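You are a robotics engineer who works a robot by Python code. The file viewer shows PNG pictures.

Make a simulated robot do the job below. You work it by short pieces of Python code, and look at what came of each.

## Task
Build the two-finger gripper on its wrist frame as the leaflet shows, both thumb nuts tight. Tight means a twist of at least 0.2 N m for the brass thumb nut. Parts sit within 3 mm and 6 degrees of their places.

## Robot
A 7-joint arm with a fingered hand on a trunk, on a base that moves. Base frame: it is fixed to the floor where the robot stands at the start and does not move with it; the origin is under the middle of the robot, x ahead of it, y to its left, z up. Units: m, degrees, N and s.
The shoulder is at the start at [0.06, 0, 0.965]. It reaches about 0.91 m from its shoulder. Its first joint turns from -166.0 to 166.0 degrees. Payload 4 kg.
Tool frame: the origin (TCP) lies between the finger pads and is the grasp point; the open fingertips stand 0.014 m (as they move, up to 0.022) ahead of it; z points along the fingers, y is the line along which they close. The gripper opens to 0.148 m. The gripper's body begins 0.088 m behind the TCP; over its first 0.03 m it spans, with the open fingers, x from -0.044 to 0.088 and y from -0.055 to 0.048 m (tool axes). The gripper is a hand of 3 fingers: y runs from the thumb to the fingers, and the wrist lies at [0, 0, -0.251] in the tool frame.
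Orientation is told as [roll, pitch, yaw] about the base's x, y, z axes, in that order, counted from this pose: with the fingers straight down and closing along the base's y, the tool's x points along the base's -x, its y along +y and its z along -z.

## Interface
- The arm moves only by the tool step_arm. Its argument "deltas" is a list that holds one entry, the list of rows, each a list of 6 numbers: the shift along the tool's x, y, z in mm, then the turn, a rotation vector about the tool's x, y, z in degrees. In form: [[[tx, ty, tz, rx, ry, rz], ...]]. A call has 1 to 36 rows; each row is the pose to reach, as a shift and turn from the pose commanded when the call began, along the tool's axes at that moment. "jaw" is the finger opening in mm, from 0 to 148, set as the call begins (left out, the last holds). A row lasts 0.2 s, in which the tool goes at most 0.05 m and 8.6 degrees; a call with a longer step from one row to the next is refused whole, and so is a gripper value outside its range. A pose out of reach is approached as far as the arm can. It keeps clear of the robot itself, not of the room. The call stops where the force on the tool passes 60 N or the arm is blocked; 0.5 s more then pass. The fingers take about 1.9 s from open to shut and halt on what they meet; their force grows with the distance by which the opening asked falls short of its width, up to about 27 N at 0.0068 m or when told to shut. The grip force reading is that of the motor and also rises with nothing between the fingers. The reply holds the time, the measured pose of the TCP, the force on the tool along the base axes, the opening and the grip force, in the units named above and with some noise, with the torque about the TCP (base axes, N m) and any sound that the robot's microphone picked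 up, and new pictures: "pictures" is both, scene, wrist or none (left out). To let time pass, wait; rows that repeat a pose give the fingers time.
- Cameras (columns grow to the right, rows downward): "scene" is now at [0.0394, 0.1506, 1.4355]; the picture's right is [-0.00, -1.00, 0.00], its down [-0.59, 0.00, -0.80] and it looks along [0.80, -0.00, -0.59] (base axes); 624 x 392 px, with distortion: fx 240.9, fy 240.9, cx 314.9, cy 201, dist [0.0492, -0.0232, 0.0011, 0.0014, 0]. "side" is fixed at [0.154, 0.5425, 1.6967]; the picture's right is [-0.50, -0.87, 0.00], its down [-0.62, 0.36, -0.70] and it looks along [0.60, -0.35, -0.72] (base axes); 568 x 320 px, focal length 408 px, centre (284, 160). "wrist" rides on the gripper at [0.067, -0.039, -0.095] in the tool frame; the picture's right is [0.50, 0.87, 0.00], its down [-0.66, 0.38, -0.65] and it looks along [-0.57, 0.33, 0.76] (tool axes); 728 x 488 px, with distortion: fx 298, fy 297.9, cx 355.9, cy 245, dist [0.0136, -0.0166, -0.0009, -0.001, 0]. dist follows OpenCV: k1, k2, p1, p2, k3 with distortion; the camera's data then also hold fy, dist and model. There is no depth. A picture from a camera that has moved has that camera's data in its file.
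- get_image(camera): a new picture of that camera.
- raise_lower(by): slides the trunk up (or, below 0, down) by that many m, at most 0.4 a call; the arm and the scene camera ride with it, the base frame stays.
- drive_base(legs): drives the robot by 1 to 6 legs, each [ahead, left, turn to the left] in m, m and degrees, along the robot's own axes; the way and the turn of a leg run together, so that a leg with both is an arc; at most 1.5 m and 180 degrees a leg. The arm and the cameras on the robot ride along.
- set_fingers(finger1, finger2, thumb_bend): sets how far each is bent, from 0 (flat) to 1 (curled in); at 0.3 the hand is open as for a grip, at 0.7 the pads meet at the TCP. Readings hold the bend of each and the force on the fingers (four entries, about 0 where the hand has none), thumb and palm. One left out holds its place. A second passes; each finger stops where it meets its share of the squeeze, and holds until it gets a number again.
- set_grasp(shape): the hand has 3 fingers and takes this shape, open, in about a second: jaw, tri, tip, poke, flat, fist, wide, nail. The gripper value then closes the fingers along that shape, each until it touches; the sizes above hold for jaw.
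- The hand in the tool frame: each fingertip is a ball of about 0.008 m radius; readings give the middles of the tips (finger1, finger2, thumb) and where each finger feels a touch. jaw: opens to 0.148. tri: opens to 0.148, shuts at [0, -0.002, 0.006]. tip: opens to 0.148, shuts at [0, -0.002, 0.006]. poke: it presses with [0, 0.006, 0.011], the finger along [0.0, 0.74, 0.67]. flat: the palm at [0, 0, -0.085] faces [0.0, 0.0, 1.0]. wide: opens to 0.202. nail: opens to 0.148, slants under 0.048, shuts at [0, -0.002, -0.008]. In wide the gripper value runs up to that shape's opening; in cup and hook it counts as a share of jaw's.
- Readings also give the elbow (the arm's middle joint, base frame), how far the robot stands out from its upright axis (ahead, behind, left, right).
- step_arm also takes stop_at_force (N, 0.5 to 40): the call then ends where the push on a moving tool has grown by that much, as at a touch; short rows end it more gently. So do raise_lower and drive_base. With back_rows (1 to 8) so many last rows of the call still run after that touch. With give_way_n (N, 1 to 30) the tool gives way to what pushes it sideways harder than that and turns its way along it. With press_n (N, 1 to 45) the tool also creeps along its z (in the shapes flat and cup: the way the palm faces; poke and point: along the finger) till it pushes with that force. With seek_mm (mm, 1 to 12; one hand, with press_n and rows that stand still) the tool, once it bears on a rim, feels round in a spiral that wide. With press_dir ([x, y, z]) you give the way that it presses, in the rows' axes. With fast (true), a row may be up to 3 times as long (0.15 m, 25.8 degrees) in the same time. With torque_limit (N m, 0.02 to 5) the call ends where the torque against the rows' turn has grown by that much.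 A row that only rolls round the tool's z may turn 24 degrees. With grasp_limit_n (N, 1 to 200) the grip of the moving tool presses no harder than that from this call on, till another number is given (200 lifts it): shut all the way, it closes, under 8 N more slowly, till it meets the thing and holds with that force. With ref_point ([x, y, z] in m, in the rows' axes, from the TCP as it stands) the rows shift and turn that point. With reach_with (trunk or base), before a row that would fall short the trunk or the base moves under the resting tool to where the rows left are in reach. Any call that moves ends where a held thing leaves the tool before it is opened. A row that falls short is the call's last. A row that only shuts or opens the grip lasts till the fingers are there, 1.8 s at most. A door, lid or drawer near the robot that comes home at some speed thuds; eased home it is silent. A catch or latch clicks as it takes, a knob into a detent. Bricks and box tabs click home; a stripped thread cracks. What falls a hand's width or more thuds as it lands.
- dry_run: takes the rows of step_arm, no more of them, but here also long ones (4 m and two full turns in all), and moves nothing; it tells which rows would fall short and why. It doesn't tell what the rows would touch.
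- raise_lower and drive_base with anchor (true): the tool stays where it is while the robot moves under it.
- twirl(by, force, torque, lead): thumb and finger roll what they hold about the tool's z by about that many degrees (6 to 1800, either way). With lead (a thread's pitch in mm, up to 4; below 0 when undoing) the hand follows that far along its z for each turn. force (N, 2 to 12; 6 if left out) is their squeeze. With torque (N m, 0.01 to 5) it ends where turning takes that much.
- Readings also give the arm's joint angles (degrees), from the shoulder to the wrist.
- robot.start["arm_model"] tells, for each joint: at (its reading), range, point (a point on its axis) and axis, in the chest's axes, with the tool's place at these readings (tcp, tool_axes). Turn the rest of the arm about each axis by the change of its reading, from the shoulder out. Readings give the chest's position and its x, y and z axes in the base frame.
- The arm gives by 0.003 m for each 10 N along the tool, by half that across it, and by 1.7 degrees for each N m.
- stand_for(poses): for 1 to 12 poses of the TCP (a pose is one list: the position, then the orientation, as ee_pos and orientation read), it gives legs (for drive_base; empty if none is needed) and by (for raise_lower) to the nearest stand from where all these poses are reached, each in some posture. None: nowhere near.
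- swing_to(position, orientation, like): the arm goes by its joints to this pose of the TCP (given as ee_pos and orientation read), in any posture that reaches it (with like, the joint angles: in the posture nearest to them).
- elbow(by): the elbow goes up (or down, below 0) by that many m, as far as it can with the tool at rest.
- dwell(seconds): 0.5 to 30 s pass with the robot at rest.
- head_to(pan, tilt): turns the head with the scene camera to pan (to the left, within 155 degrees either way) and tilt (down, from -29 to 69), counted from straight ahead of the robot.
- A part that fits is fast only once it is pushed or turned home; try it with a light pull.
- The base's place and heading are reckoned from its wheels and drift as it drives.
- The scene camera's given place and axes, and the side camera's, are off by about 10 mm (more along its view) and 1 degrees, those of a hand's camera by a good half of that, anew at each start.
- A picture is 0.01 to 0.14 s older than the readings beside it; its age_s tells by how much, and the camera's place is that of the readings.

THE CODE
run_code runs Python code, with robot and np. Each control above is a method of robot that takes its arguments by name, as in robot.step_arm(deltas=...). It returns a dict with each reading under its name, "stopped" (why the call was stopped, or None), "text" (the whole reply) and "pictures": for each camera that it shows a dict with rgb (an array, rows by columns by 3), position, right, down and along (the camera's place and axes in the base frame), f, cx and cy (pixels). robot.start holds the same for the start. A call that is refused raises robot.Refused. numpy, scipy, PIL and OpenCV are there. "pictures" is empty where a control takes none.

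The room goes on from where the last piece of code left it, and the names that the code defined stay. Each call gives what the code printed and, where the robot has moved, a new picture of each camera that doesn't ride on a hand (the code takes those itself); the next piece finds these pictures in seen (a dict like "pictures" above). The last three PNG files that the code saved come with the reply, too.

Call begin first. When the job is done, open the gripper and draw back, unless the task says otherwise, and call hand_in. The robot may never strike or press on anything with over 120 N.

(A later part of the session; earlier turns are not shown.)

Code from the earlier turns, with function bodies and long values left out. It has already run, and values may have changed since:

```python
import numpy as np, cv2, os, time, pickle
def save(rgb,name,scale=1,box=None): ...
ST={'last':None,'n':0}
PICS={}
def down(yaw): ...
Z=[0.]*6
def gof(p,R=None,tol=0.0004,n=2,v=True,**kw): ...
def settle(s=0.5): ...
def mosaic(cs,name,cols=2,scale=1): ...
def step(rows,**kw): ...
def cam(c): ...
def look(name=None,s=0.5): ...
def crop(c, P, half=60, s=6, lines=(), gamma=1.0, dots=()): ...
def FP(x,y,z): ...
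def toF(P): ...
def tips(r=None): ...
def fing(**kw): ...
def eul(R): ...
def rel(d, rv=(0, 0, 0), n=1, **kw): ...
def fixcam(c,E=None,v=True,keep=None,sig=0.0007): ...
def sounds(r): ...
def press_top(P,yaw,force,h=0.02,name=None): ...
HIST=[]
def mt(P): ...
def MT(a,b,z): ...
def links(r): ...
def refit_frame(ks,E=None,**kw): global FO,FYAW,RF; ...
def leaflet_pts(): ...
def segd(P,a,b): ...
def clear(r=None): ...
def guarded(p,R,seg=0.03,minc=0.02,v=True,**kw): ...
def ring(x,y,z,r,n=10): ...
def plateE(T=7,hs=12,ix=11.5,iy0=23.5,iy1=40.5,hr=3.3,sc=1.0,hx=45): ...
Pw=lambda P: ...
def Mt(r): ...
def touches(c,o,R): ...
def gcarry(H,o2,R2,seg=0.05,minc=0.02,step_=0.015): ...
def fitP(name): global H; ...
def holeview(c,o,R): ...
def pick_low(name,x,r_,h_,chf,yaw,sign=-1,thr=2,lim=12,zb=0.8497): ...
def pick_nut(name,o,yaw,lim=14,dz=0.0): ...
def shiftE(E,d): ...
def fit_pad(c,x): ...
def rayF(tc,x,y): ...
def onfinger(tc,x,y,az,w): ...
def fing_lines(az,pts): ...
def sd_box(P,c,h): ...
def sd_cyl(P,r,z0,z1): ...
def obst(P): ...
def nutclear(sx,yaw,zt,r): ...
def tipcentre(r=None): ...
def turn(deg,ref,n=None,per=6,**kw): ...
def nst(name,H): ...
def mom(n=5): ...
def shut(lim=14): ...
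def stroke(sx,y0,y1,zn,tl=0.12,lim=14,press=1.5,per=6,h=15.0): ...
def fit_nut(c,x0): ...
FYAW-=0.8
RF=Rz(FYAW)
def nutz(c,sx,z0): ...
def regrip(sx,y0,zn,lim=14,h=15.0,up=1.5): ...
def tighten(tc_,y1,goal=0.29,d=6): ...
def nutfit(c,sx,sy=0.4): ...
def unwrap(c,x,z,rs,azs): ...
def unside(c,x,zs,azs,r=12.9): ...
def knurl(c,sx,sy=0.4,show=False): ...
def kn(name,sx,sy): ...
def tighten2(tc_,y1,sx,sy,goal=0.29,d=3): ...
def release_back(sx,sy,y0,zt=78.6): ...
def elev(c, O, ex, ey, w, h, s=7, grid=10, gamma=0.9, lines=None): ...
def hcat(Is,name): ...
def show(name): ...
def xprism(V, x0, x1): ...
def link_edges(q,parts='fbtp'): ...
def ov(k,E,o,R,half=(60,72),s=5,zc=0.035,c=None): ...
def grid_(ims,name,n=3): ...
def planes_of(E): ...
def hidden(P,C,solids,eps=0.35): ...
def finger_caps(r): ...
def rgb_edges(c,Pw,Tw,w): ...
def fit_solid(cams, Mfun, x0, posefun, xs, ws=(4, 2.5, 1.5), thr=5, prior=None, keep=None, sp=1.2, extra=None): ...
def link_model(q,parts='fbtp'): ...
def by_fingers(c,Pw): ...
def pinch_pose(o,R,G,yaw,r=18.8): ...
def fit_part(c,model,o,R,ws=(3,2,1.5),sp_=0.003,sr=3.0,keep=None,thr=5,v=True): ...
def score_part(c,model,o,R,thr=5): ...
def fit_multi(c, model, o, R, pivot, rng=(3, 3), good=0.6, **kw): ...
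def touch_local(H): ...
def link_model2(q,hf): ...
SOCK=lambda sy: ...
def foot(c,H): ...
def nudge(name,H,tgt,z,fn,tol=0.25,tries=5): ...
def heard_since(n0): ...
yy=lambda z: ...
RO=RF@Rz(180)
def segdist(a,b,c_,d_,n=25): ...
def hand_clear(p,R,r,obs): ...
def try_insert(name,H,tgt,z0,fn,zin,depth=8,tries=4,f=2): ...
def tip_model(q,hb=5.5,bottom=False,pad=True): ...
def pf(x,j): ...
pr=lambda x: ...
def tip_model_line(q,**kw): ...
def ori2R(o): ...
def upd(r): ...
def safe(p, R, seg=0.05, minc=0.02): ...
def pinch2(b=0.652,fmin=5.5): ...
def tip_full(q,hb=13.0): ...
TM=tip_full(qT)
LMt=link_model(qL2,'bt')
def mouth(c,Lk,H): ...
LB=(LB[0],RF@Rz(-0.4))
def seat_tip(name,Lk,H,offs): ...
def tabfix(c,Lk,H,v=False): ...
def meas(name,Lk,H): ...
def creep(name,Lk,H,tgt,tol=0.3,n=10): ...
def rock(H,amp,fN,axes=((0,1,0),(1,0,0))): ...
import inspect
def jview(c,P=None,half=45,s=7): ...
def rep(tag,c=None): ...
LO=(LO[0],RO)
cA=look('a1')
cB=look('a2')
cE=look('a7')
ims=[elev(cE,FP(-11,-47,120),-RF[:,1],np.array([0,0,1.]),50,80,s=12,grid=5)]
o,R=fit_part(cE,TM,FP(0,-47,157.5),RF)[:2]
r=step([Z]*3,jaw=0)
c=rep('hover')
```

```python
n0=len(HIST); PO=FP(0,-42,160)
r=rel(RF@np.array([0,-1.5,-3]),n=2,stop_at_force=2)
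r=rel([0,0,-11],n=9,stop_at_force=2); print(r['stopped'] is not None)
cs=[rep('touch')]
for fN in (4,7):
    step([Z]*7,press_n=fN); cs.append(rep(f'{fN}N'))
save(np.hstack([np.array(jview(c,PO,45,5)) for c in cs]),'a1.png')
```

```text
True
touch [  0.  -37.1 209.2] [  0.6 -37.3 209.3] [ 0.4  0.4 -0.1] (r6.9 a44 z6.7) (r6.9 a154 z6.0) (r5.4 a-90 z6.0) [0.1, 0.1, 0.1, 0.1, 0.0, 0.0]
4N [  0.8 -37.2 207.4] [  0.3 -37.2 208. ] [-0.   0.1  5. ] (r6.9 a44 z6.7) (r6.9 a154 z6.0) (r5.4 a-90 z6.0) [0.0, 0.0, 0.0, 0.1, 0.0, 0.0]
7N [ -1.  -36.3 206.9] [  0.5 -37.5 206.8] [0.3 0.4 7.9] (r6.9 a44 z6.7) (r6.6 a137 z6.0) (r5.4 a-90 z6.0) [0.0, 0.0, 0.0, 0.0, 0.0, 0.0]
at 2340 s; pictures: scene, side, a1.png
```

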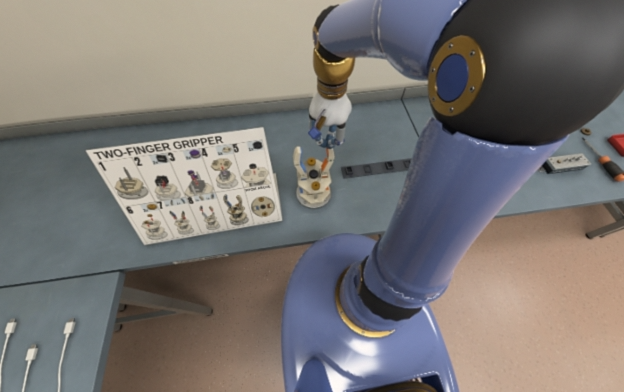

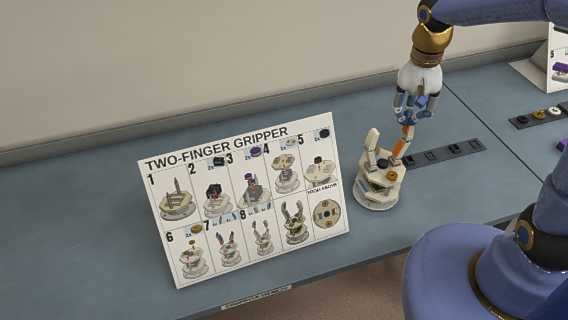

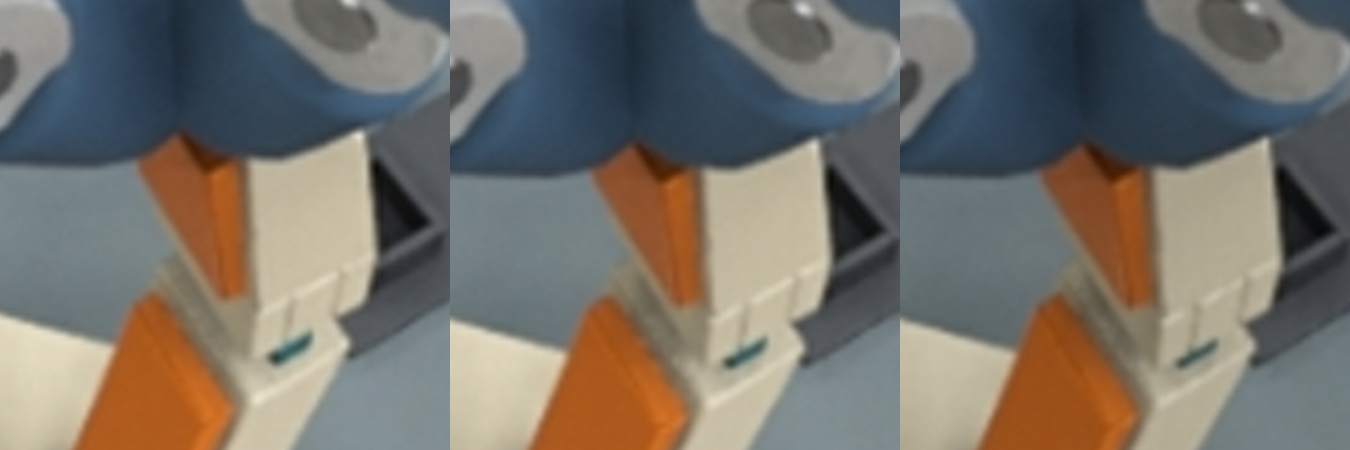

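```python
cs=[]
for fN in (10,13,16):
    step([Z]*7,press_n=fN); cs.append(rep(f'{fN}N'))
    if heard_since(n0): break
if heard_since(n0):
    step([Z]*7,press_n=13); cs.append(rep('hold'))
step([Z]*7,press_n=2); cs.append(rep('2N'))
save(np.hstack([np.array(jview(c,PO,45,4)) for c in cs]),'a1.png')
```

```text
>> 2342.4 ['heard: snap']
10N [ -0.2 -37.3 203.8] [ -0.  -37.2 203.7] [0.1 0.8 6.7] (r6.9 a44 z6.7) (r6.6 a137 z6.0) (r5.4 a-90 z6.0) [0.0, 0.1, 0.1, 0.0, 0.1, 0.1]
hold [  0.3 -37.  202.1] [  0.6 -36.9 202.1] [ 0.3  1.7 12.8] (r6.9 a44 z6.7) (r6.6 a137 z6.0) (r4.0 a-86 z5.4) [0.1, 0.1, 0.0, 0.1, 0.0, 0.0]
2N [  0.3 -37.3 202.5] [  0.6 -37.1 202.5] [0.4 0.5 2.3] (r6.9 a44 z6.7) (r6.6 a137 z6.0) (r4.8 a-85 z5.8) [0.1, 0.0, 0.0, 0.0, 0.0, 0.0]
at 2347 s; pictures: scene, side, a1.png
```

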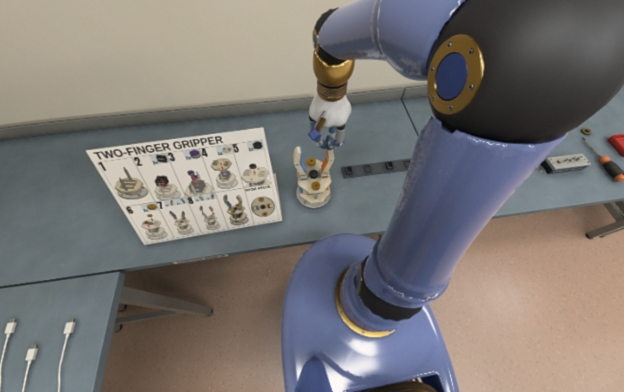

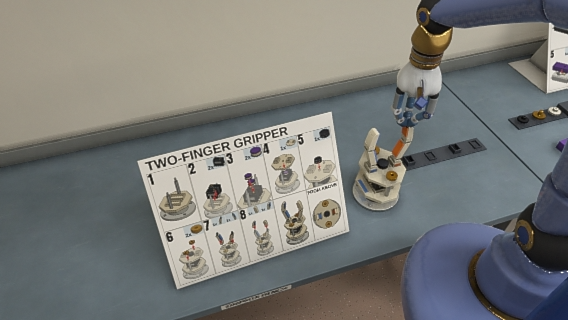

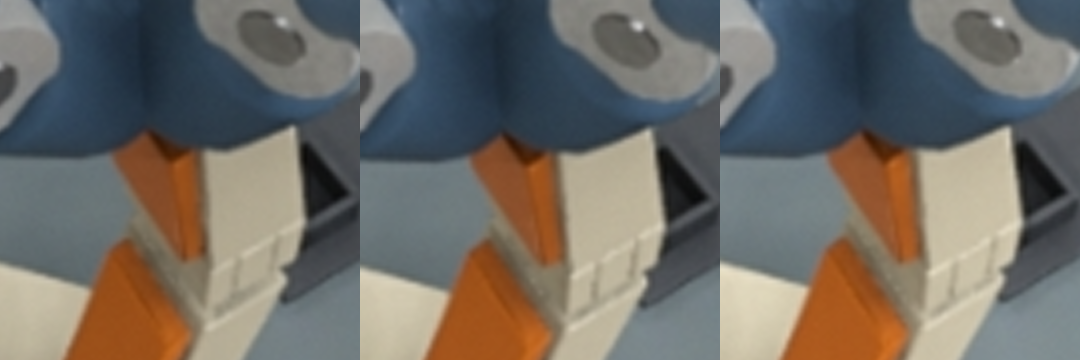

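```python
rel([0,0,30],n=4)
fing(finger1=0.45,thumb_bend=0.45,finger2=0.45); fing(finger1=0.45,thumb_bend=0.45,finger2=0.45)
safe(FP(-10,-20,245),down(FYAW-30))
cT=look('b0')
safe(FP(-90,0,240),down(FYAW-30))
safe(FP(-95,0,175),down(FYAW-30))
cN=look('b1')
mosaic([cT,cN],'a0.png',cols=1,scale=2)
print(clear(),ST['last']['joint angles'])
```

```text
{'finger1': 0.45, 'thumb_bend': 0.45, 'finger2': 0.45} [0.6, 0.58, 0.55] (r25.3 a30 z7.7) (r29.5 a151 z7.1) (r39.4 a-89 z7.0) [0.0, 0.1, 0.0, 0.0, 0.0, 0.0] 0.0413 0.1 None
{'finger1': 0.45, 'thumb_bend': 0.45, 'finger2': 0.45} [0.45, 0.45, 0.45] (r53.6 a30 z5.9) (r54.3 a150 z6.8) (r54.2 a-90 z6.2) [0.0, 0.1, 0.0, 0.0, 0.1, 0.0] 0.0787 0.1 None
(np.float64(0.12419557611034636), 'f1') [13.2, -7.0, 26.4, 133.5, 3.9, 52.9, -47.6]
at 2357 s; pictures: scene, side, a0.png
```

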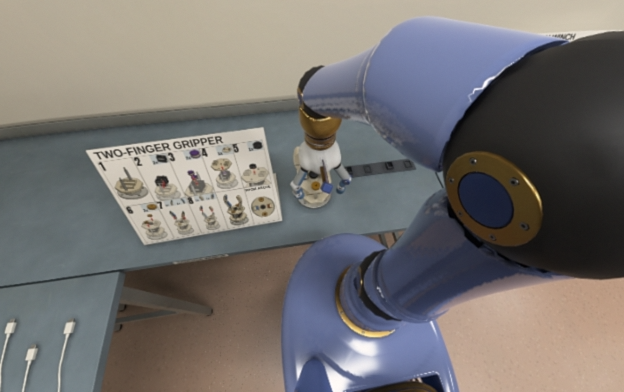

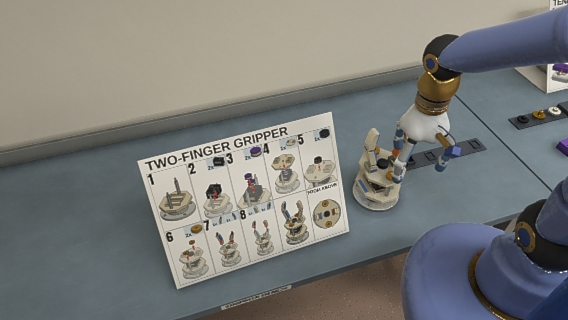

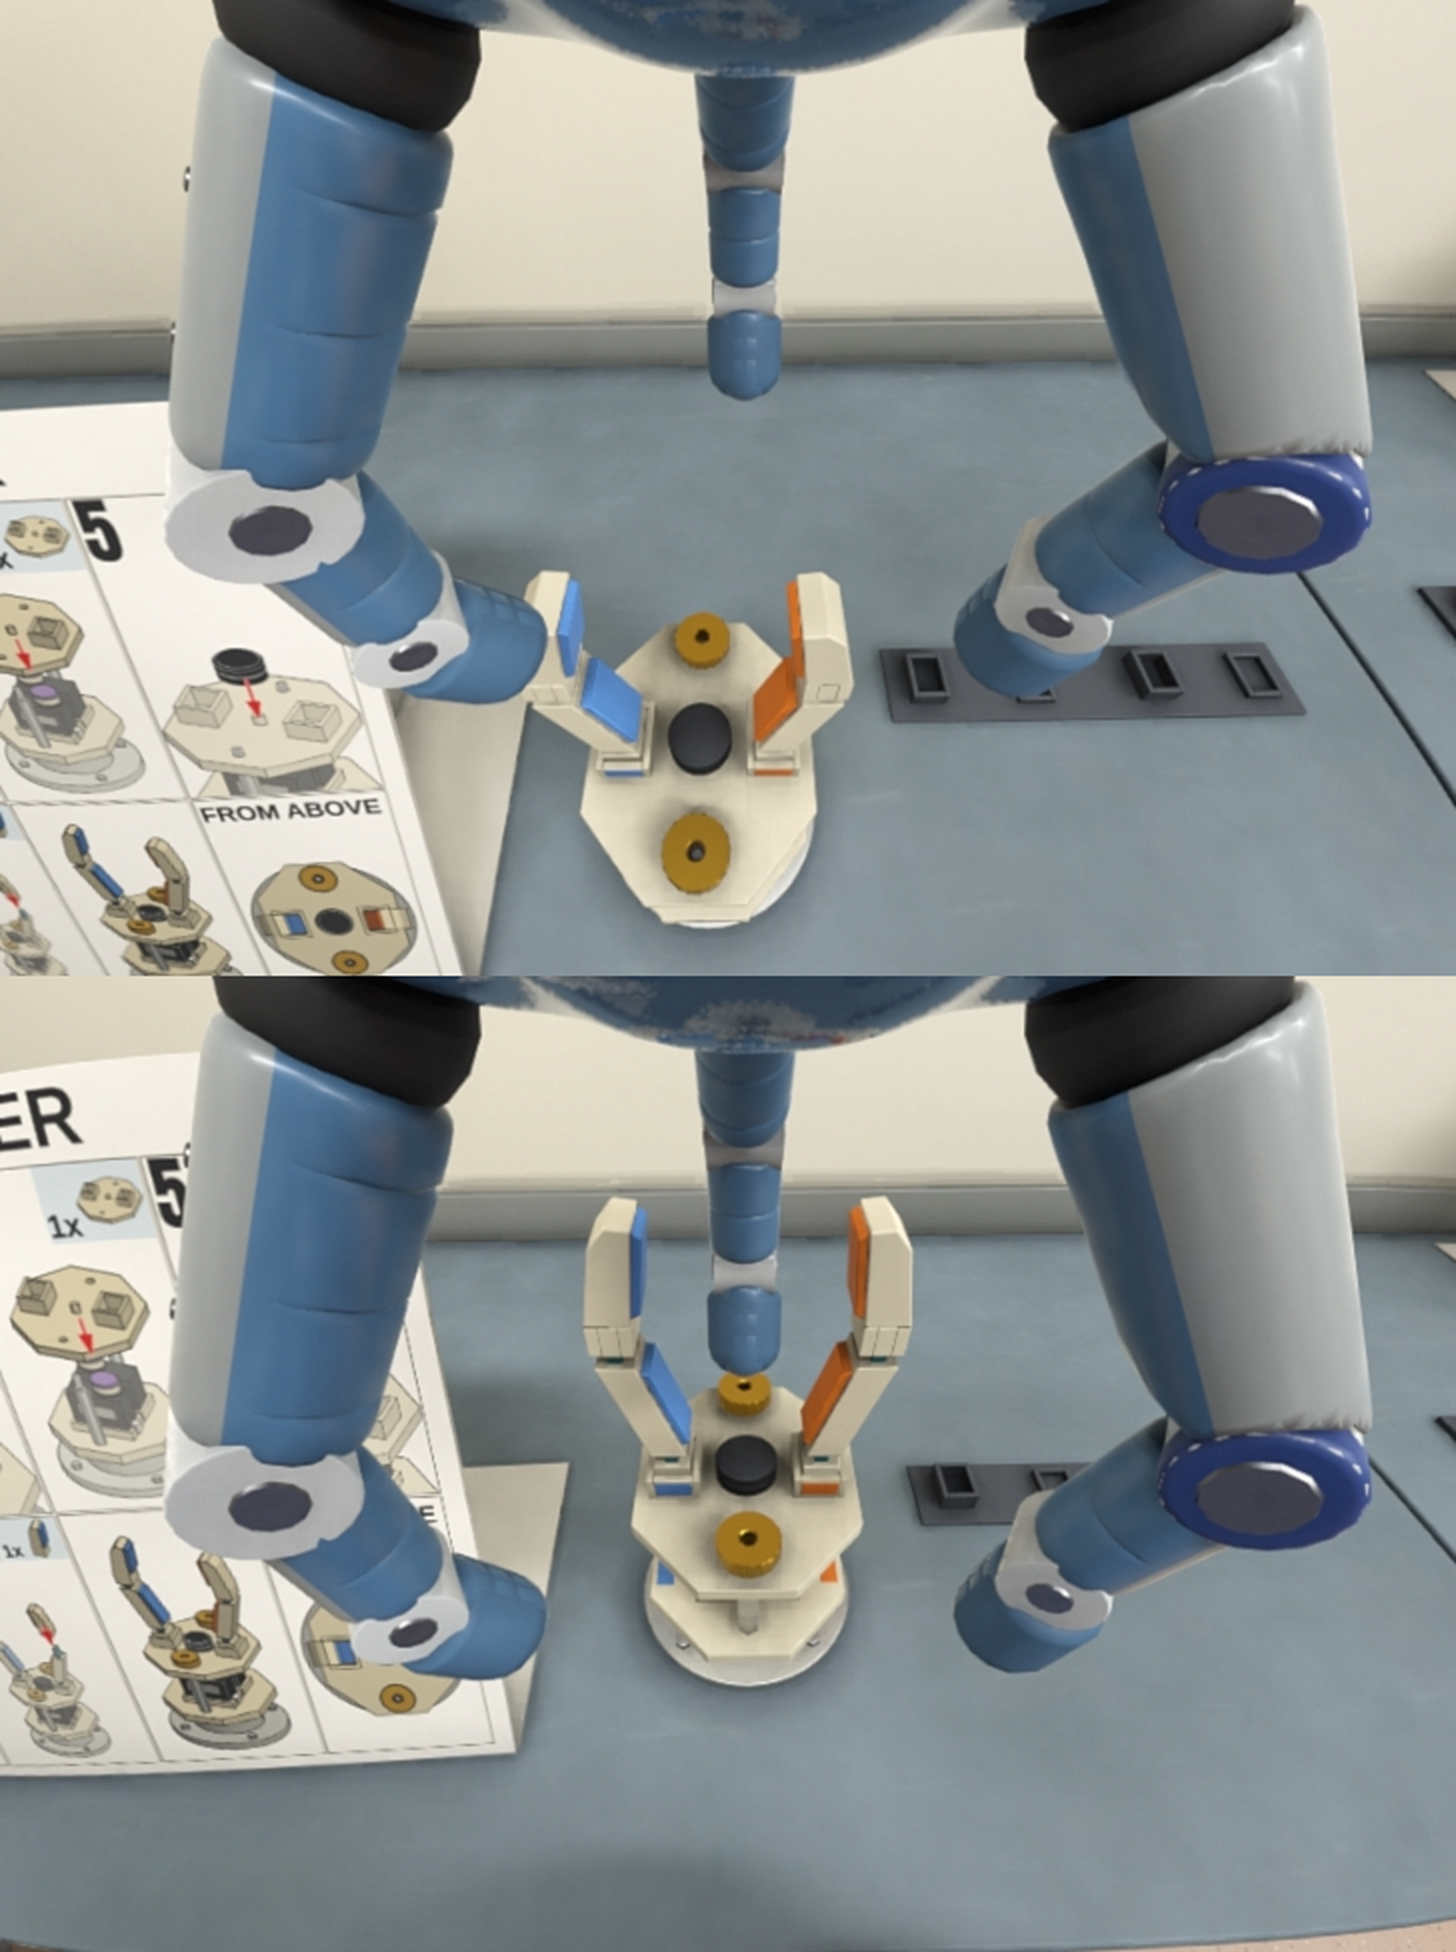

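```python
for nm,y,Rn in (('blue',47.2,RO),('orange',-47.1,RF)):
    o,R=fit_part(cN,TM,FP(0.2,y,152.6),Rn,v=False)[:2]; print(nm,'tip',toF(o).round(2),eul(Rn.T@R).round(1))
for nm,Lk,Rn in (('blue',LB,RF),('orange',LO,RO)):
    try:
        o,R=fit_part(cN,LMt,Lk[0],Rn,v=False)[:2]; print(nm,'link',toF(o).round(2),eul(Rn.T@R).round(1))
    except Exception as ex: print(ex)
im=elev(cN,FP(-11,0,65),-RF[:,1],np.array([0,0,1.]),130,130,s=8,grid=10)
hcat([im],'a2.png')
```

```text
blue tip [  1.99  48.27 150.64] [-1.1 -0.9  0.6]
orange tip [  1.04 -47.7  151.06] [ 0.8 -1.2  2. ]
blue link [-2.   31.87 78.6 ] [-3.   5.6 -0.6]
orange link [ -0.69 -32.05  77.86] [-2.4 -4.5  2.6]
at 2357 s; pictures: a2.png
```

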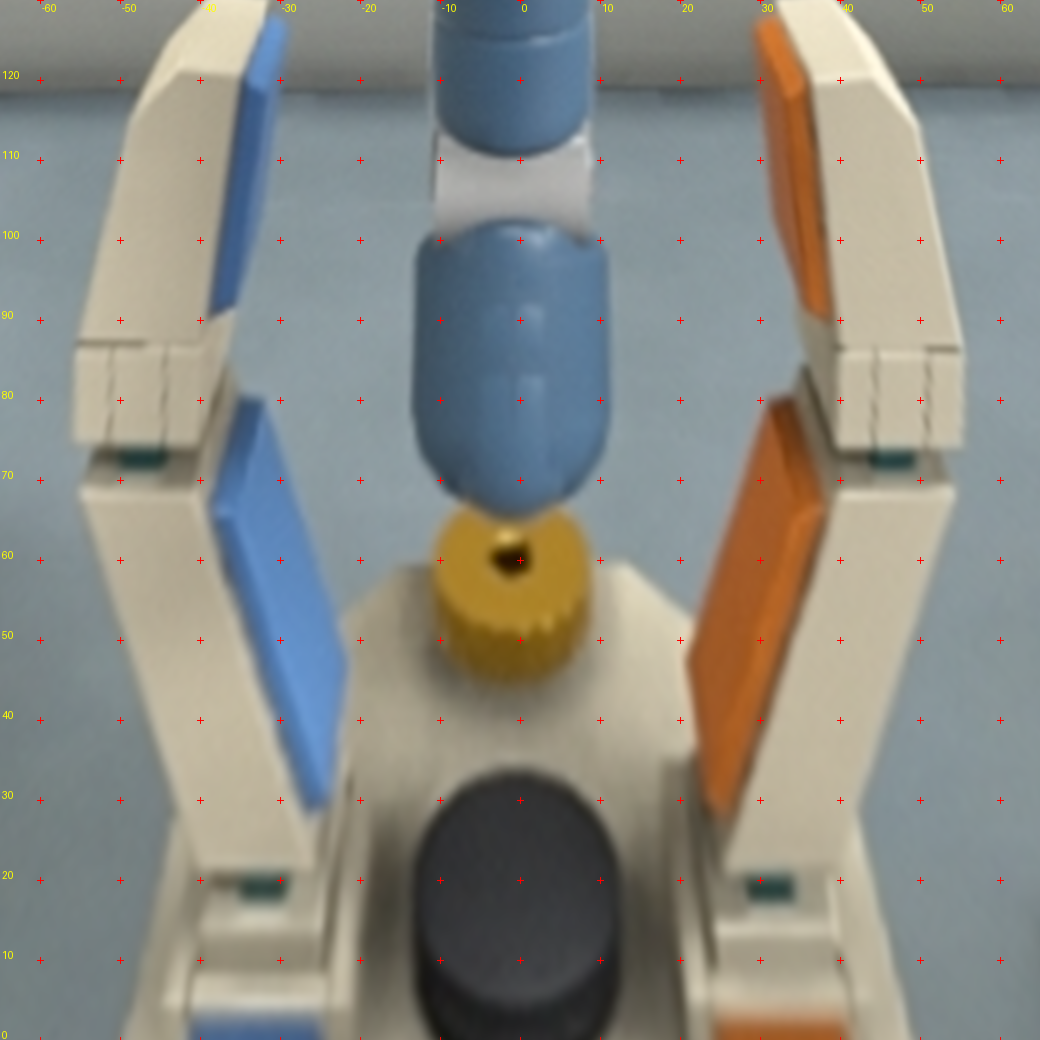

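```python
for cc in (cT,cN):
    for sx,sy in ((45.6,0.4),(-44.4,-0.8)):
        try: print(sx,knurl(cc,sx,sy))
        except Exception as ex: print(sx,'err',ex)
print([ (h.get('time_s'),l) for h in HIST for l in h.get('text','').split('\n') if l.startswith('heard')])
print(ST['last']['stops so far'])
```

```text
45.6 (np.float64(12.2), [(np.float64(11.2), np.float64(0.02), 143), (np.float64(13.1), np.float64(0.05), 73)])
-44.4 (np.float64(11.5), [(np.float64(11.6), np.float64(0.08), 143), (np.float64(10.8), np.float64(0.03), 73)])
45.6 (np.float64(3.5), [(np.float64(4.7), np.float64(0.01), 61), (np.float64(17.6), np.float64(0.01), 73)])
-44.4 (np.float64(10.8), [(np.float64(10.5), np.float64(0.02), 143), (np.float64(11.1), np.float64(0.04), 73)])
[(475.7, 'heard: snap'), (779.4, 'heard: snap'), (1946.1, 'heard: snap'), (2020.7, 'heard: snap'), (2236.4, 'heard: snap'), (2342.4, 'heard: snap')]
1, the hardest at 60 N
at 2357 s; pictures: none, as the robot has not moved
```

```python
print(HIST[0].get('time_s'))
last=None
for h in HIST:
    t=h.get('time_s')
    if t and 1640<t<1900:
        f=toF(np.array(h['ee_pos'])).round(0); key=(tuple((f/8).round()),round(h['orientation'][2]/10))
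        if key!=last: print(t,f,h['orientation'],h['grip_width'],h.get('moment'))
        last=key
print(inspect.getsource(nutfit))
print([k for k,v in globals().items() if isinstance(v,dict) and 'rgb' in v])
```

```text
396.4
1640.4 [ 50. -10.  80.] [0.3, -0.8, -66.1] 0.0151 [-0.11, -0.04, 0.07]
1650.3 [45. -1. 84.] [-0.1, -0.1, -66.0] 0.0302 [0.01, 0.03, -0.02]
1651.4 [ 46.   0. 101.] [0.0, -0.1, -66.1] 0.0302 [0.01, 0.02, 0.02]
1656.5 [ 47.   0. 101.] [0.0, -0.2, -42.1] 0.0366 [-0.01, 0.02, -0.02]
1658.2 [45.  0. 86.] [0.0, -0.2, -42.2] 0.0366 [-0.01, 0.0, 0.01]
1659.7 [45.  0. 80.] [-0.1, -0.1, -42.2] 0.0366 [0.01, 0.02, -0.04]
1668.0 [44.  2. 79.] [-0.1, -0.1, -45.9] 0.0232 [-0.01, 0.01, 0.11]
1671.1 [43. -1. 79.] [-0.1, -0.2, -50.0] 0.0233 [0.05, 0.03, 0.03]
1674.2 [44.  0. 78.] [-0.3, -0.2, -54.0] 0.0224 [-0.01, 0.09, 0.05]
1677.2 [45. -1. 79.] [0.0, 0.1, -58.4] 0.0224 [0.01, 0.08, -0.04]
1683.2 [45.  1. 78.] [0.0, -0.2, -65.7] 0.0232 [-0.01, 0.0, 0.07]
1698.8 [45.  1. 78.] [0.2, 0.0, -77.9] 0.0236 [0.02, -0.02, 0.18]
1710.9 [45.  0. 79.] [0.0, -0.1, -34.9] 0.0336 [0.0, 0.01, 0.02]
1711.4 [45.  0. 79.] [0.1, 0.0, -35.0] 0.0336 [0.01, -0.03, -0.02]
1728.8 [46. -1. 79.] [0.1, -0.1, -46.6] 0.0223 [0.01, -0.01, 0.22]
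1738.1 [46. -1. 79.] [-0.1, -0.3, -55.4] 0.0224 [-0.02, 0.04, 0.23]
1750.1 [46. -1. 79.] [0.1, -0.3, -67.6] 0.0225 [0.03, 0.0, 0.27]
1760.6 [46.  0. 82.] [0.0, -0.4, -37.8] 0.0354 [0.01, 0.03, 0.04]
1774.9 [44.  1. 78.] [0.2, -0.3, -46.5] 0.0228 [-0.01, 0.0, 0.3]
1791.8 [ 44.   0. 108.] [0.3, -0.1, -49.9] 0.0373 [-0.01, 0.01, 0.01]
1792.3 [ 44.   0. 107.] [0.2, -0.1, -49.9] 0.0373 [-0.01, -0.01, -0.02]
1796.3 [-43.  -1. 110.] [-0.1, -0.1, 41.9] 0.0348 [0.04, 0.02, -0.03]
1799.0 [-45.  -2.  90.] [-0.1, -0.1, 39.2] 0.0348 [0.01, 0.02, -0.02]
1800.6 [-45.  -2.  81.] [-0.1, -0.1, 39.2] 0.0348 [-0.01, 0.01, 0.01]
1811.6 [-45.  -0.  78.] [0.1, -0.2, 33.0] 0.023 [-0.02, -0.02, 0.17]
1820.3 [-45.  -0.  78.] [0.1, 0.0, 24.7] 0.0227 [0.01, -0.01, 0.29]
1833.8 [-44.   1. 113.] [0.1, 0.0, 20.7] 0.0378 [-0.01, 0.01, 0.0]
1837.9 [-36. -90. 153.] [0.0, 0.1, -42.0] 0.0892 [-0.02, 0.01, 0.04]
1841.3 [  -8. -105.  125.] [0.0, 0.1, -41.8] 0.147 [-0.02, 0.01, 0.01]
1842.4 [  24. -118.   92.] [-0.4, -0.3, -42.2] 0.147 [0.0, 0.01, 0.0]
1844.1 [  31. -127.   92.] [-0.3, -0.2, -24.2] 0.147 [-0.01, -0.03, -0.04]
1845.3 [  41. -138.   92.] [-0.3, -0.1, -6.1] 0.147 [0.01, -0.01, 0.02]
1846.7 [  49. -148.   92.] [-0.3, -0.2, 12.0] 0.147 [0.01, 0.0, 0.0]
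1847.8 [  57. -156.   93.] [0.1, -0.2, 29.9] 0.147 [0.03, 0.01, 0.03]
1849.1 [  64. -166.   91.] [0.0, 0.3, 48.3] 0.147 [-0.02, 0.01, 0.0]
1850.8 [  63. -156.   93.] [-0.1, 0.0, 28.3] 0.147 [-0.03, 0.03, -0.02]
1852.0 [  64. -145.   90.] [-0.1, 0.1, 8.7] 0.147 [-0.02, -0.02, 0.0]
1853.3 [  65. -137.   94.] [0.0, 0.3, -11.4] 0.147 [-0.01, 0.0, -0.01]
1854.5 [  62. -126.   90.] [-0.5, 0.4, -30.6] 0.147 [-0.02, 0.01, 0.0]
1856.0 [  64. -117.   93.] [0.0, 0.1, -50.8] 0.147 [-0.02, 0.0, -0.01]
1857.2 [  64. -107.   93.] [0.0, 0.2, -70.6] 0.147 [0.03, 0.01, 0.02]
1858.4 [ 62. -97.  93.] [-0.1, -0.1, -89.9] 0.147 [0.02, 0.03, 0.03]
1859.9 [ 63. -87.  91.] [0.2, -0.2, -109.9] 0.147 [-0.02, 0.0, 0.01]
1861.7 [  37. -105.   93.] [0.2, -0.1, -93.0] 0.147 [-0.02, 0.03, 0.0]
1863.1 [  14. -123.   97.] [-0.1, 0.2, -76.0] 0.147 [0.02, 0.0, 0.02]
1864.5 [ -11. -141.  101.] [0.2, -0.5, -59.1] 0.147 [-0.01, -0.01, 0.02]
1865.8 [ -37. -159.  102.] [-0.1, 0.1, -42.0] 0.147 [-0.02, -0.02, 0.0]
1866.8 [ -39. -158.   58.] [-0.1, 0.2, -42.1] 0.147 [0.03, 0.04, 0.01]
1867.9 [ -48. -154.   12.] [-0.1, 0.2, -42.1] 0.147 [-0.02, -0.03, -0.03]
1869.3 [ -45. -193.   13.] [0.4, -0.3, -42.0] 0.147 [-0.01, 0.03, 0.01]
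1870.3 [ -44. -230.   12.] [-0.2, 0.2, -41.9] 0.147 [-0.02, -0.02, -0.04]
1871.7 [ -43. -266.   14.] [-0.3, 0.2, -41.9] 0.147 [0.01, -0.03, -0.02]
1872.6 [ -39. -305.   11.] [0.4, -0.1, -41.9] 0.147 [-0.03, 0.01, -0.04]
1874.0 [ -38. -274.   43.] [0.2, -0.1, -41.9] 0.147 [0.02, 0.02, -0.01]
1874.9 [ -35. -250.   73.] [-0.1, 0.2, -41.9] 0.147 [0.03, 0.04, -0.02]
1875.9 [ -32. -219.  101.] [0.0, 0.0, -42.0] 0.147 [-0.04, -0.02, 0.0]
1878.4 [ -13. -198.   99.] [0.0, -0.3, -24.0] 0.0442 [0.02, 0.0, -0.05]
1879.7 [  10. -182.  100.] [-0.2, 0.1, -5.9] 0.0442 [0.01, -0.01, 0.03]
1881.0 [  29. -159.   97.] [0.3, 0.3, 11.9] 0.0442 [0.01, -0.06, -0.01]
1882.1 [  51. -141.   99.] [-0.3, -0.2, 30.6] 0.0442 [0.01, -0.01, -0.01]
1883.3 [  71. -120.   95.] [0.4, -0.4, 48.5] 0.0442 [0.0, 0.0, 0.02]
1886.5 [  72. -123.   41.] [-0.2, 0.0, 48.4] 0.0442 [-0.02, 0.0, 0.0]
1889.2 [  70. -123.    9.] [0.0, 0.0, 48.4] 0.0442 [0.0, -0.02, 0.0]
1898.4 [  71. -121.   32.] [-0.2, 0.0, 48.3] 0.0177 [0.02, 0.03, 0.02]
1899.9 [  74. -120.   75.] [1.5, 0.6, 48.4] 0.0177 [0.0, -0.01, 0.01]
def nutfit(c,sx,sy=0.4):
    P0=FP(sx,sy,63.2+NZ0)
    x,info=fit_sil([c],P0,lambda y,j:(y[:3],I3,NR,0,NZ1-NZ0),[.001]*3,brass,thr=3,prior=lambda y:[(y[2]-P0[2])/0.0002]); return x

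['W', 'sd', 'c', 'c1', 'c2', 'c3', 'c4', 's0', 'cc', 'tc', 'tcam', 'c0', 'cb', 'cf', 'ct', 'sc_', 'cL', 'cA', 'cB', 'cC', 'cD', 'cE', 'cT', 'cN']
at 2357 s; pictures: none, as the robot has not moved
```

```python
safe(FP(-95,0,228),down(FYAW-30))
res=[]
for P,yw in (((-20,0,222),FYAW-30),((10,0,222),FYAW-30),((35,0,222),FYAW-30),((-44,40,222),FYAW+45),((-30,-30,222),FYAW-90)):
    if yw==FYAW+45: P=(-44,20,222)
    safe(FP(*P),down(yw))
    cc=look('n0')
    out=[]
    for sx,sy in ((45.6,0.4),(-44.4,-0.8)):
        try:
            k=knurl(cc,sx,sy); out.append((float(k[0]),[(float(a),float(b),n) for a,b,n in k[1]]))
        except Exception as ex: out.append(str(ex)[:30])
    print(P,round(yw),out,round(clear()[0],3)); res.append(cc)
mosaic(res[:4],'a0.png')
```

```text
(-20, 0, 222) -43 [(13.1, [(9.6, 0.01, 143), (14.0, 0.05, 73)]), (11.5, [(11.4, 0.07, 143), (11.9, 0.05, 73)])] 0.107
(10, 0, 222) -43 [(13.0, [(11.8, 0.02, 143), (13.5, 0.09, 73)]), (11.2, [(11.3, 0.1, 143), (10.9, 0.1, 73)])] 0.088
(35, 0, 222) -43 [(14.0, [(7.9, 0.01, 143), (14.9, 0.07, 73)]), (11.6, [(11.6, 0.07, 92), (0.0, 0.0, 0)])] 0.078
(-44, 20, 222) 32 [(12.7, [(11.5, 0.03, 143), (13.7, 0.09, 57)]), (11.4, [(11.7, 0.07, 143), (10.4, 0.05, 73)])] 0.08
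(-30, -30, 222) -103 [(13.2, [(10.7, 0.02, 143), (14.1, 0.09, 73)]), (11.5, [(11.1, 0.06, 143), (12.3, 0.06, 73)])] 0.105
at 2378 s; pictures: scene, side, a0.png
```

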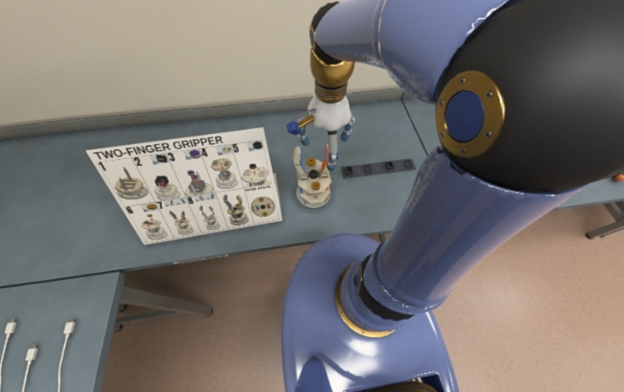

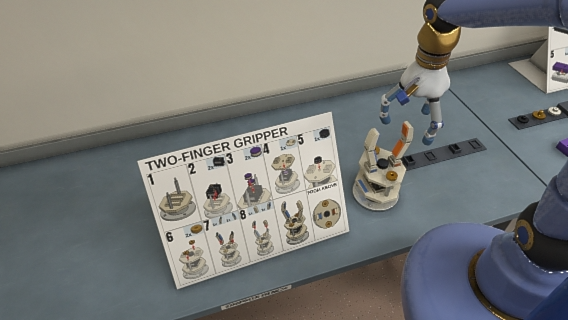

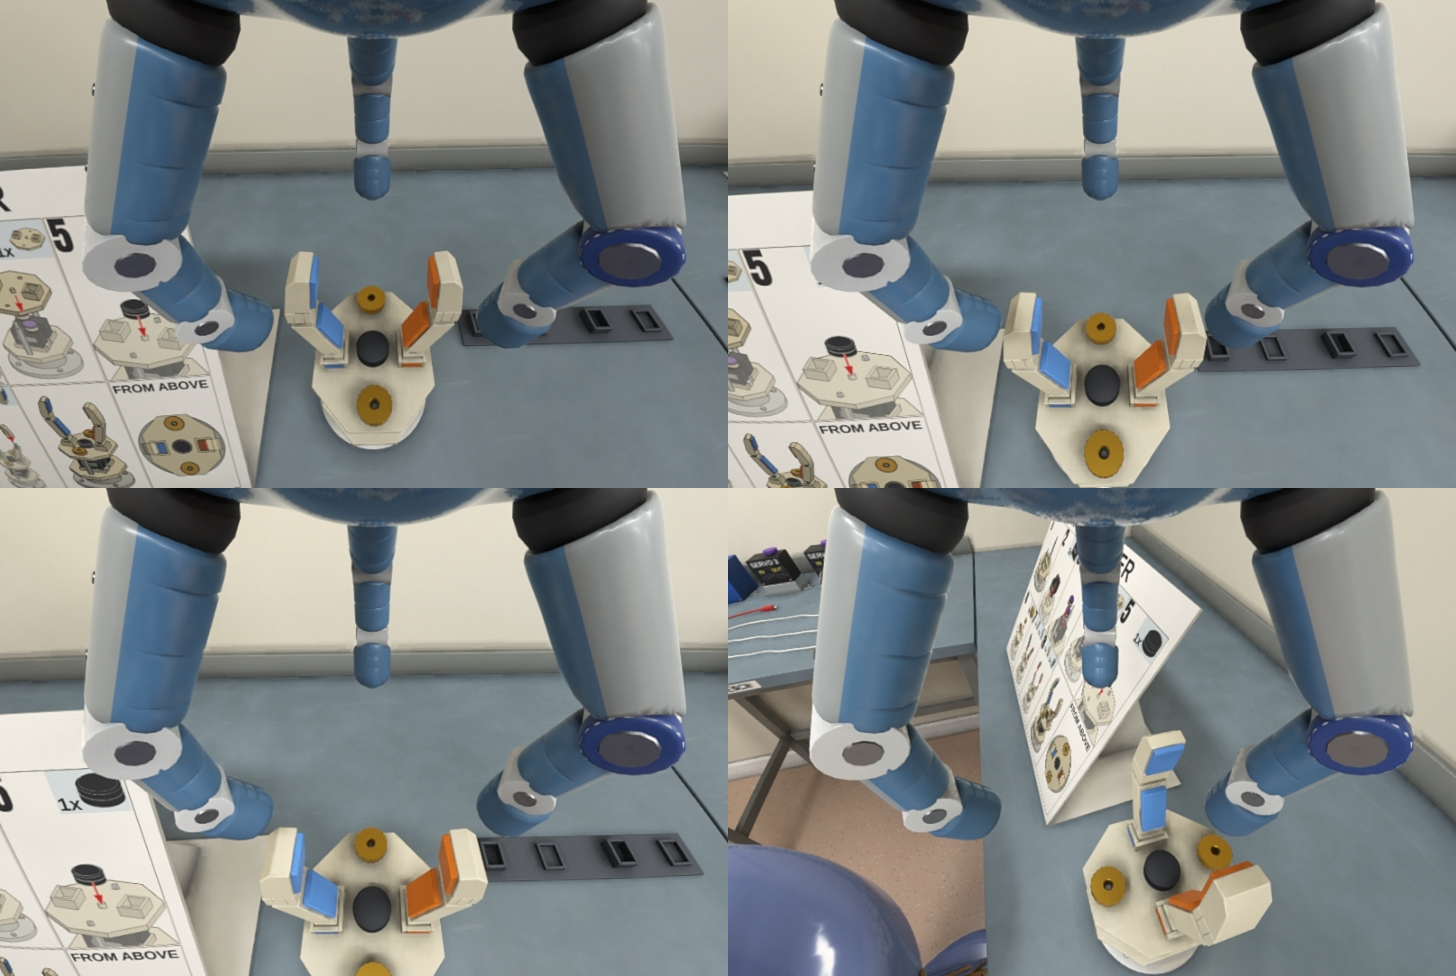

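```python
for k in ['W','sd','c0','cb','cf','ct','cL','tc','tcam','c4','cC','cD','cE','cT']:
    cc=globals()[k]
    try:
        tp=toF(cc['tool'][0]).round(0) if 'tool' in cc else None
        kk=knurl(cc,-44.4,-0.8)
        print(k,tp,float(kk[0]),[(float(a),float(b),n) for a,b,n in kk[1]])
    except Exception as ex: print(k,'err',str(ex)[:50])
for h in HIST:
    t=h.get('time_s')
    if t and 1800<t<1836: print(t,h['orientation'][2],h['grip_width'],h.get('moment'),h.get('finger forces'),h.get('stopped') and h['stopped'][:40])
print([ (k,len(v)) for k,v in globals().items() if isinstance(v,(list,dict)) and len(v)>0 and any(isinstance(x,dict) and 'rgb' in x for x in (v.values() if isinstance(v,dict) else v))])
```

```text
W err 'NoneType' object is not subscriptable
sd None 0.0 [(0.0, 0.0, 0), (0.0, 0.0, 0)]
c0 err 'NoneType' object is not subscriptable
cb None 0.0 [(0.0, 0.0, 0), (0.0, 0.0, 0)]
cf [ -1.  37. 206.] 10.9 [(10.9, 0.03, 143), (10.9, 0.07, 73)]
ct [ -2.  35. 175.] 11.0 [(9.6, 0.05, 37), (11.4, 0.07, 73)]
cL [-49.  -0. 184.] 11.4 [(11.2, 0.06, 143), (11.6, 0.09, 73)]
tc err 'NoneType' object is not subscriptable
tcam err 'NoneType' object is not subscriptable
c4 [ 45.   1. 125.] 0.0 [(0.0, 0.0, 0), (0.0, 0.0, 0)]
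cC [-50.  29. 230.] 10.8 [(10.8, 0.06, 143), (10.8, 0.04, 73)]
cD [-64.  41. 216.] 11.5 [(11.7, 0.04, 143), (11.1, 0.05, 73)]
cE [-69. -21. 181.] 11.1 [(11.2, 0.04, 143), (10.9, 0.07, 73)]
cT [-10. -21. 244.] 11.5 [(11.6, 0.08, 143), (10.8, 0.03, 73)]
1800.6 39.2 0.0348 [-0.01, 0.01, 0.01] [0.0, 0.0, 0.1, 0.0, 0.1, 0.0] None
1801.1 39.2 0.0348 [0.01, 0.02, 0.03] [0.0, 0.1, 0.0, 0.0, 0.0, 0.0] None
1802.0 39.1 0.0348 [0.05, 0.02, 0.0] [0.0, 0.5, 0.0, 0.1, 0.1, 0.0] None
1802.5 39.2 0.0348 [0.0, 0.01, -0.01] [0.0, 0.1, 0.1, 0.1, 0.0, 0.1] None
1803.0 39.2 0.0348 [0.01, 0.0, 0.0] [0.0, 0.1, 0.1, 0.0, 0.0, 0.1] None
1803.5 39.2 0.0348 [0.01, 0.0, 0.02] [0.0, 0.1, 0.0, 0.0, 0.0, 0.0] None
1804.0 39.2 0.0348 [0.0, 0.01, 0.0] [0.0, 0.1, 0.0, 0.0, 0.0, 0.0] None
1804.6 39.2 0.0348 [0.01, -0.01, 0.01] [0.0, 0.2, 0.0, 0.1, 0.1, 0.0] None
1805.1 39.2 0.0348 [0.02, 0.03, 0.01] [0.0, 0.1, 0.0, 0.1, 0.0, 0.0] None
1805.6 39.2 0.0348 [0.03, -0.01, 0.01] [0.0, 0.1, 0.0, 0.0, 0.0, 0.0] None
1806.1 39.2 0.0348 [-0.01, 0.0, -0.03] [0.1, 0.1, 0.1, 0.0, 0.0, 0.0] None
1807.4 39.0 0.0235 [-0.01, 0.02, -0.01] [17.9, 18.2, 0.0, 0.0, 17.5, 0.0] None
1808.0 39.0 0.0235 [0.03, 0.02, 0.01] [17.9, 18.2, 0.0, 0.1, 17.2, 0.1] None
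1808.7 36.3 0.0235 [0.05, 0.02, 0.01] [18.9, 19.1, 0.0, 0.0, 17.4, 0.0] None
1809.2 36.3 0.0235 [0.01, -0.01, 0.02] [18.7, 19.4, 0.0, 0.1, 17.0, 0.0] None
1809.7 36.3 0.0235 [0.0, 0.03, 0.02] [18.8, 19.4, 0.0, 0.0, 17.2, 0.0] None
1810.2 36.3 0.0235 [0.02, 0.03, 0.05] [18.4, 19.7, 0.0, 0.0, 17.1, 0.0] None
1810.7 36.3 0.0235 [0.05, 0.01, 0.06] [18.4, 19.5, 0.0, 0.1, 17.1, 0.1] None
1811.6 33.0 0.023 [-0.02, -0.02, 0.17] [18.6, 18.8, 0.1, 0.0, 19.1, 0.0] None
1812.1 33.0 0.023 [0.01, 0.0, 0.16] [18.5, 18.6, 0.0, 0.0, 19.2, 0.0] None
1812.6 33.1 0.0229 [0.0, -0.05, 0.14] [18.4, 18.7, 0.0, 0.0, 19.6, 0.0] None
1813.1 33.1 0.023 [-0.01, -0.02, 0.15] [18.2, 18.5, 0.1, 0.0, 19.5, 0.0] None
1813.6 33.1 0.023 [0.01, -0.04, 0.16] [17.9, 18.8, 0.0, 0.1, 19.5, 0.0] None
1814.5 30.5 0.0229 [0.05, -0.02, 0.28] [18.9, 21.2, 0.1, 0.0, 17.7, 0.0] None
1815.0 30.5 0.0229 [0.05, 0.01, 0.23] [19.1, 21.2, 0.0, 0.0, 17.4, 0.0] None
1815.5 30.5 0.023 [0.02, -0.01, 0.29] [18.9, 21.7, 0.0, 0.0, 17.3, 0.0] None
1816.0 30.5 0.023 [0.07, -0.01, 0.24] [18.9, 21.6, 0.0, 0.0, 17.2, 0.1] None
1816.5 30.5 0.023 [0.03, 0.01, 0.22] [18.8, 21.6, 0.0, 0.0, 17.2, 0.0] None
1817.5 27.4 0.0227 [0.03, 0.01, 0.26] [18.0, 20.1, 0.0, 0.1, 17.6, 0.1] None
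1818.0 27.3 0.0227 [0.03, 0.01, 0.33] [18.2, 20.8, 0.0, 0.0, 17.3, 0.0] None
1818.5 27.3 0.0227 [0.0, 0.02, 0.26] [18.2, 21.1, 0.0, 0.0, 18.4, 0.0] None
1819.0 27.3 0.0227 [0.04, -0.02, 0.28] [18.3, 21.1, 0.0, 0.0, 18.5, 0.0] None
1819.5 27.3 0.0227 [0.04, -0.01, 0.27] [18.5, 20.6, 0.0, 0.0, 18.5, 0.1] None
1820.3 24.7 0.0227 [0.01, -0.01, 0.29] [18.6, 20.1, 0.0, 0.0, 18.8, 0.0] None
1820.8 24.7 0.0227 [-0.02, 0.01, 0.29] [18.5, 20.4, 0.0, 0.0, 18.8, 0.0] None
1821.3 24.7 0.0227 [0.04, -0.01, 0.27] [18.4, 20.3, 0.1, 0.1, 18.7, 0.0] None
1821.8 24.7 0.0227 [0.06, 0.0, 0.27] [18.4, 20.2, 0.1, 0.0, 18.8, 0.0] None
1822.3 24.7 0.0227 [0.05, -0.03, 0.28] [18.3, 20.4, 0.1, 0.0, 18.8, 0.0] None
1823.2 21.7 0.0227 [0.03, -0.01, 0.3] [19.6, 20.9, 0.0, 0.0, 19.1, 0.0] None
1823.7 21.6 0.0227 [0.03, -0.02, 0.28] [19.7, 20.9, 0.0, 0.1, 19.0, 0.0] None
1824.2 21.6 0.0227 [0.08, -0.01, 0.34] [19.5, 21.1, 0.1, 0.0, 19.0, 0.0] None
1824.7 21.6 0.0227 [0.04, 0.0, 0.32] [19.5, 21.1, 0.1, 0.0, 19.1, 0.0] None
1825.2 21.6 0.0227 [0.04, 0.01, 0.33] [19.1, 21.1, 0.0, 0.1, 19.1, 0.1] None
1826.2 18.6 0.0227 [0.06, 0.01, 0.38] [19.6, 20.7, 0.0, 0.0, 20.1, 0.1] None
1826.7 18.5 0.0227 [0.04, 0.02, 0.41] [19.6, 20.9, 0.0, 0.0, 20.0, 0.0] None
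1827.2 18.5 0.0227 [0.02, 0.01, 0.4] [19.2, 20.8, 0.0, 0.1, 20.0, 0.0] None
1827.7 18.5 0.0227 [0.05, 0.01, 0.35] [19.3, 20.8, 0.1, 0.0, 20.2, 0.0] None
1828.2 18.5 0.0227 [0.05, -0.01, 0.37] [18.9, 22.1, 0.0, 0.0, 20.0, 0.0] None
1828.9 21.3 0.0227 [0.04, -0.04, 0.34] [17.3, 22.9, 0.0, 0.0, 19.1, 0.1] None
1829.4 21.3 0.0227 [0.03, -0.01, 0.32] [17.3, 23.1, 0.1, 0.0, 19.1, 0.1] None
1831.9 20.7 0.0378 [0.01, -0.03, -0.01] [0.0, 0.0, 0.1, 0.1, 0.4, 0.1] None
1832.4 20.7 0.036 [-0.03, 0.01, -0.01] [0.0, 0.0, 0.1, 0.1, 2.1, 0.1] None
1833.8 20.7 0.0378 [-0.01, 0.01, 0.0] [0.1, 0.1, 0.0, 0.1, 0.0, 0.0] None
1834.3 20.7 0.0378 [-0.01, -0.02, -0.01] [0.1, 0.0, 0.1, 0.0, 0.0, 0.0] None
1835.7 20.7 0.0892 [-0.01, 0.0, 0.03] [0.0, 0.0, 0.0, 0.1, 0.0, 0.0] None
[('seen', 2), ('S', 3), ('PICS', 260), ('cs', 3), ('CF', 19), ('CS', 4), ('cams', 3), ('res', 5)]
at 2378 s; pictures: none, as the robot has not moved
```

```python
items=list(PICS.items()) if isinstance(PICS,dict) else list(enumerate(PICS))
print([k for k,_ in items][-110:])
for k,cc in items[-110:]:
    if not (isinstance(cc,dict) and 'tool' in cc): continue
    tp=toF(cc['tool'][0])
    if tp[2]<75 or abs(tp[1])>130: continue
    try:
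        kk=knurl(cc,-44.4,-0.8)
        if max(b for a,b,n in kk[1])>0.03: print(k,cc.get('t',cc.get('time_s')),tp.round(0),round(eul(cc['tool'][1])[2]),float(kk[0]),[(float(a),float(b),n) for a,b,n in kk[1]])
    except Exception as ex: pass
```

```text
['pd7', 'nA0', 'nA1', 'nA2', 'nA3', 'nAb', 'nAc', 'nA4', 'nA5', 'nA6', 'nA7', 'nA8', 'nA9', 'nA10', 'nA11', 'nA12', 'st', 'tA', 'nA20', 'nB0', 'nB1', 'nB2', 'nB3', 'nB4', 'nBb', 'nBc', 'nB5', 'nB6', 'nB7', 'nB8', 'nB9', 'tB', 'ck0', 'ck1', 'ck2', 'ck3', 'ck4', 'ck5', 'ck6', 'k0', 'k1', 'ck7', 'rk0', 'bl1', 'bl2', 'bl3', 'sv1', 'sv2', 'sv3', 'bp0', 'bp1', 'bp2', 'bp3', 'bp4', 'bp5', 'bp6', 'bp7', 'bp8', 'bp9', 'bp10', 'bp11', 'bp12', 'bp13', 'bp14', 'op0', 'op1', 'op2', 'op3', 'op4', 'op5', 'op6', 'op7', 'op8', 'lk1', 'lk2', 'tv1', 'tv2', 'tv2b', 'tv3', 'tv4', 'tv4b', 'tv5', 'tv6', 'x0', 'x1', 'x2', 'tb0', 'tb1', 'tb2', 'tb3', 'tb4', 'tb5', 'tb6', 'tb7', 'tb8', 'tb9', 'tb10', 'tb11', 'tb12', 'tb13', 'tb14', 'rk', 'tb15', 'a3', 'a4', 'a5', 'a6', 'a7', 'pp', 'n0']
at 2378 s; pictures: none, as the robot has not moved
```

```python
v=PICS['k1']; print(type(v), list(v.keys()) if isinstance(v,dict) else len(v))
for k in ['nB7','nB8','nB9','tB','ck0','ck1','ck2','ck3','ck4','ck5','ck6','k0','k1','ck7','bp4','bp5','bp6','bp8','bp10','bp12','bp14','op4','op6','op8','lk1','lk2']:
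    cc=PICS[k]
    try:
        if 'tool' not in cc: cc=cam(cc)
        tp=toF(cc['position'])
        kk=knurl(cc,-44.4,-0.8)
        print(k,tp.round(0),float(kk[0]),[(float(a),float(b),n) for a,b,n in kk[1]])
    except Exception as ex: print(k,'err',str(ex)[:60])
```

```text
<class 'dict'> ['position', 'right', 'down', 'along', 'f', 'cx', 'cy', 'fy', 'dist', 'model', 'age_s', 'rgb', 'ee', 'r', 'camtool', 'fk']
nB7 [-41. -83. 183.] 10.5 [(2.5, 0.02, 121), (10.7, 0.14, 73)]
nB8 [-125.    5.  182.] 4.1 [(1.1, 0.02, 143), (5.0, 0.12, 73)]
nB9 [-125.    4.  184.] 11.0 [(11.2, 0.01, 143), (11.0, 0.11, 70)]
tB [-94. -65. 177.] 9.3 [(11.8, 0.02, 110), (8.7, 0.12, 73)]
ck0 err 'NoneType' object is not subscriptable
ck1 [-34.   1. 189.] 0.0 [(0.0, 0.0, 0), (0.0, 0.0, 0)]
ck2 [-25.  26. 178.] 0.0 [(0.0, 0.0, 0), (0.0, 0.0, 0)]
ck3 [-28.  34. 200.] 4.3 [(4.3, 0.12, 36), (8.0, 0.02, 1)]
ck4 [-58. -81. 180.] 0.5 [(16.6, 0.01, 143), (0.9, 0.09, 73)]
ck5 [-37.   3. 177.] 0.0 [(0.0, 0.0, 0), (0.0, 0.0, 0)]
ck6 [-20.  49. 178.] 1.6 [(1.4, 0.05, 100), (1.6, 0.31, 43)]
k0 [-81. -71. 213.] 10.9 [(12.0, 0.06, 143), (9.7, 0.1, 73)]
k1 [-84. -70. 178.] 10.1 [(10.7, 0.03, 143), (9.7, 0.11, 73)]
ck7 [-53. -81. 209.] 1.4 [(2.7, 0.05, 143), (0.3, 0.09, 73)]
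bp4 [  7. -38. 258.] 0.0 [(0.0, 0.0, 0), (0.0, 0.0, 0)]
bp5 [  -2. -167.  259.] 3.6 [(10.3, 0.01, 143), (1.8, 0.03, 73)]
bp6 [ -47. -306.  261.] 10.8 [(10.8, 0.06, 5), (0.0, 0.0, 0)]
bp8 [ -2. -33. 230.] 13.8 [(0.0, 0.0, 0), (13.8, 0.19, 50)]
bp10 [ -3. -32. 230.] 0.0 [(0.0, 0.0, 0), (0.0, 0.0, 0)]
bp12 [ -2. -32. 216.] 13.8 [(0.0, 0.0, 0), (13.8, 0.24, 46)]
bp14 [ -3. -35. 272.] 12.7 [(10.4, 0.05, 89), (14.1, 0.1, 73)]
op4 err 'NoneType' object is not subscriptable
op6 [  3.  31. 228.] 11.7 [(10.8, 0.08, 143), (12.4, 0.2, 73)]
op8 [  2.  32. 213.] 11.9 [(11.4, 0.07, 143), (12.2, 0.26, 73)]
lk1 [-73.  16. 300.] 11.0 [(10.8, 0.09, 143), (11.2, 0.09, 73)]
lk2 [-130.    1.  283.] 11.4 [(11.2, 0.06, 143), (11.6, 0.09, 73)]
at 2378 s; pictures: none, as the robot has not moved
```

```python
safe(FP(-30,-30,245),down(FYAW-30))
safe(FP(-70,-150,245),down(FYAW+20))
safe(FP(-80,-150,120),down(FYAW+30))
safe(FP(-80,-150,35),down(FYAW+30))
cS1=look('s1'); print(ST['last']['joint angles'])
safe(FP(0,-200,45),down(45))
safe(FP(100,-160,35),down(52))
cS2=look('s2'); print(ST['last']['joint angles'])
save(np.hstack([np.array(crop(c,FP(0,0,40),75,5,gamma=0.75)[0]) for c in (cS1,cS2)]),'a1.png')
mosaic([cS1,cS2],'a0.png')
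```

```text
[20.2, 16.2, 4.6, 139.9, -2.9, 24.0, -131.2]
[21.7, 37.0, 13.2, 102.1, -11.7, 42.1, -155.4]
at 2396 s; pictures: scene, side, a1.png, a0.png
```

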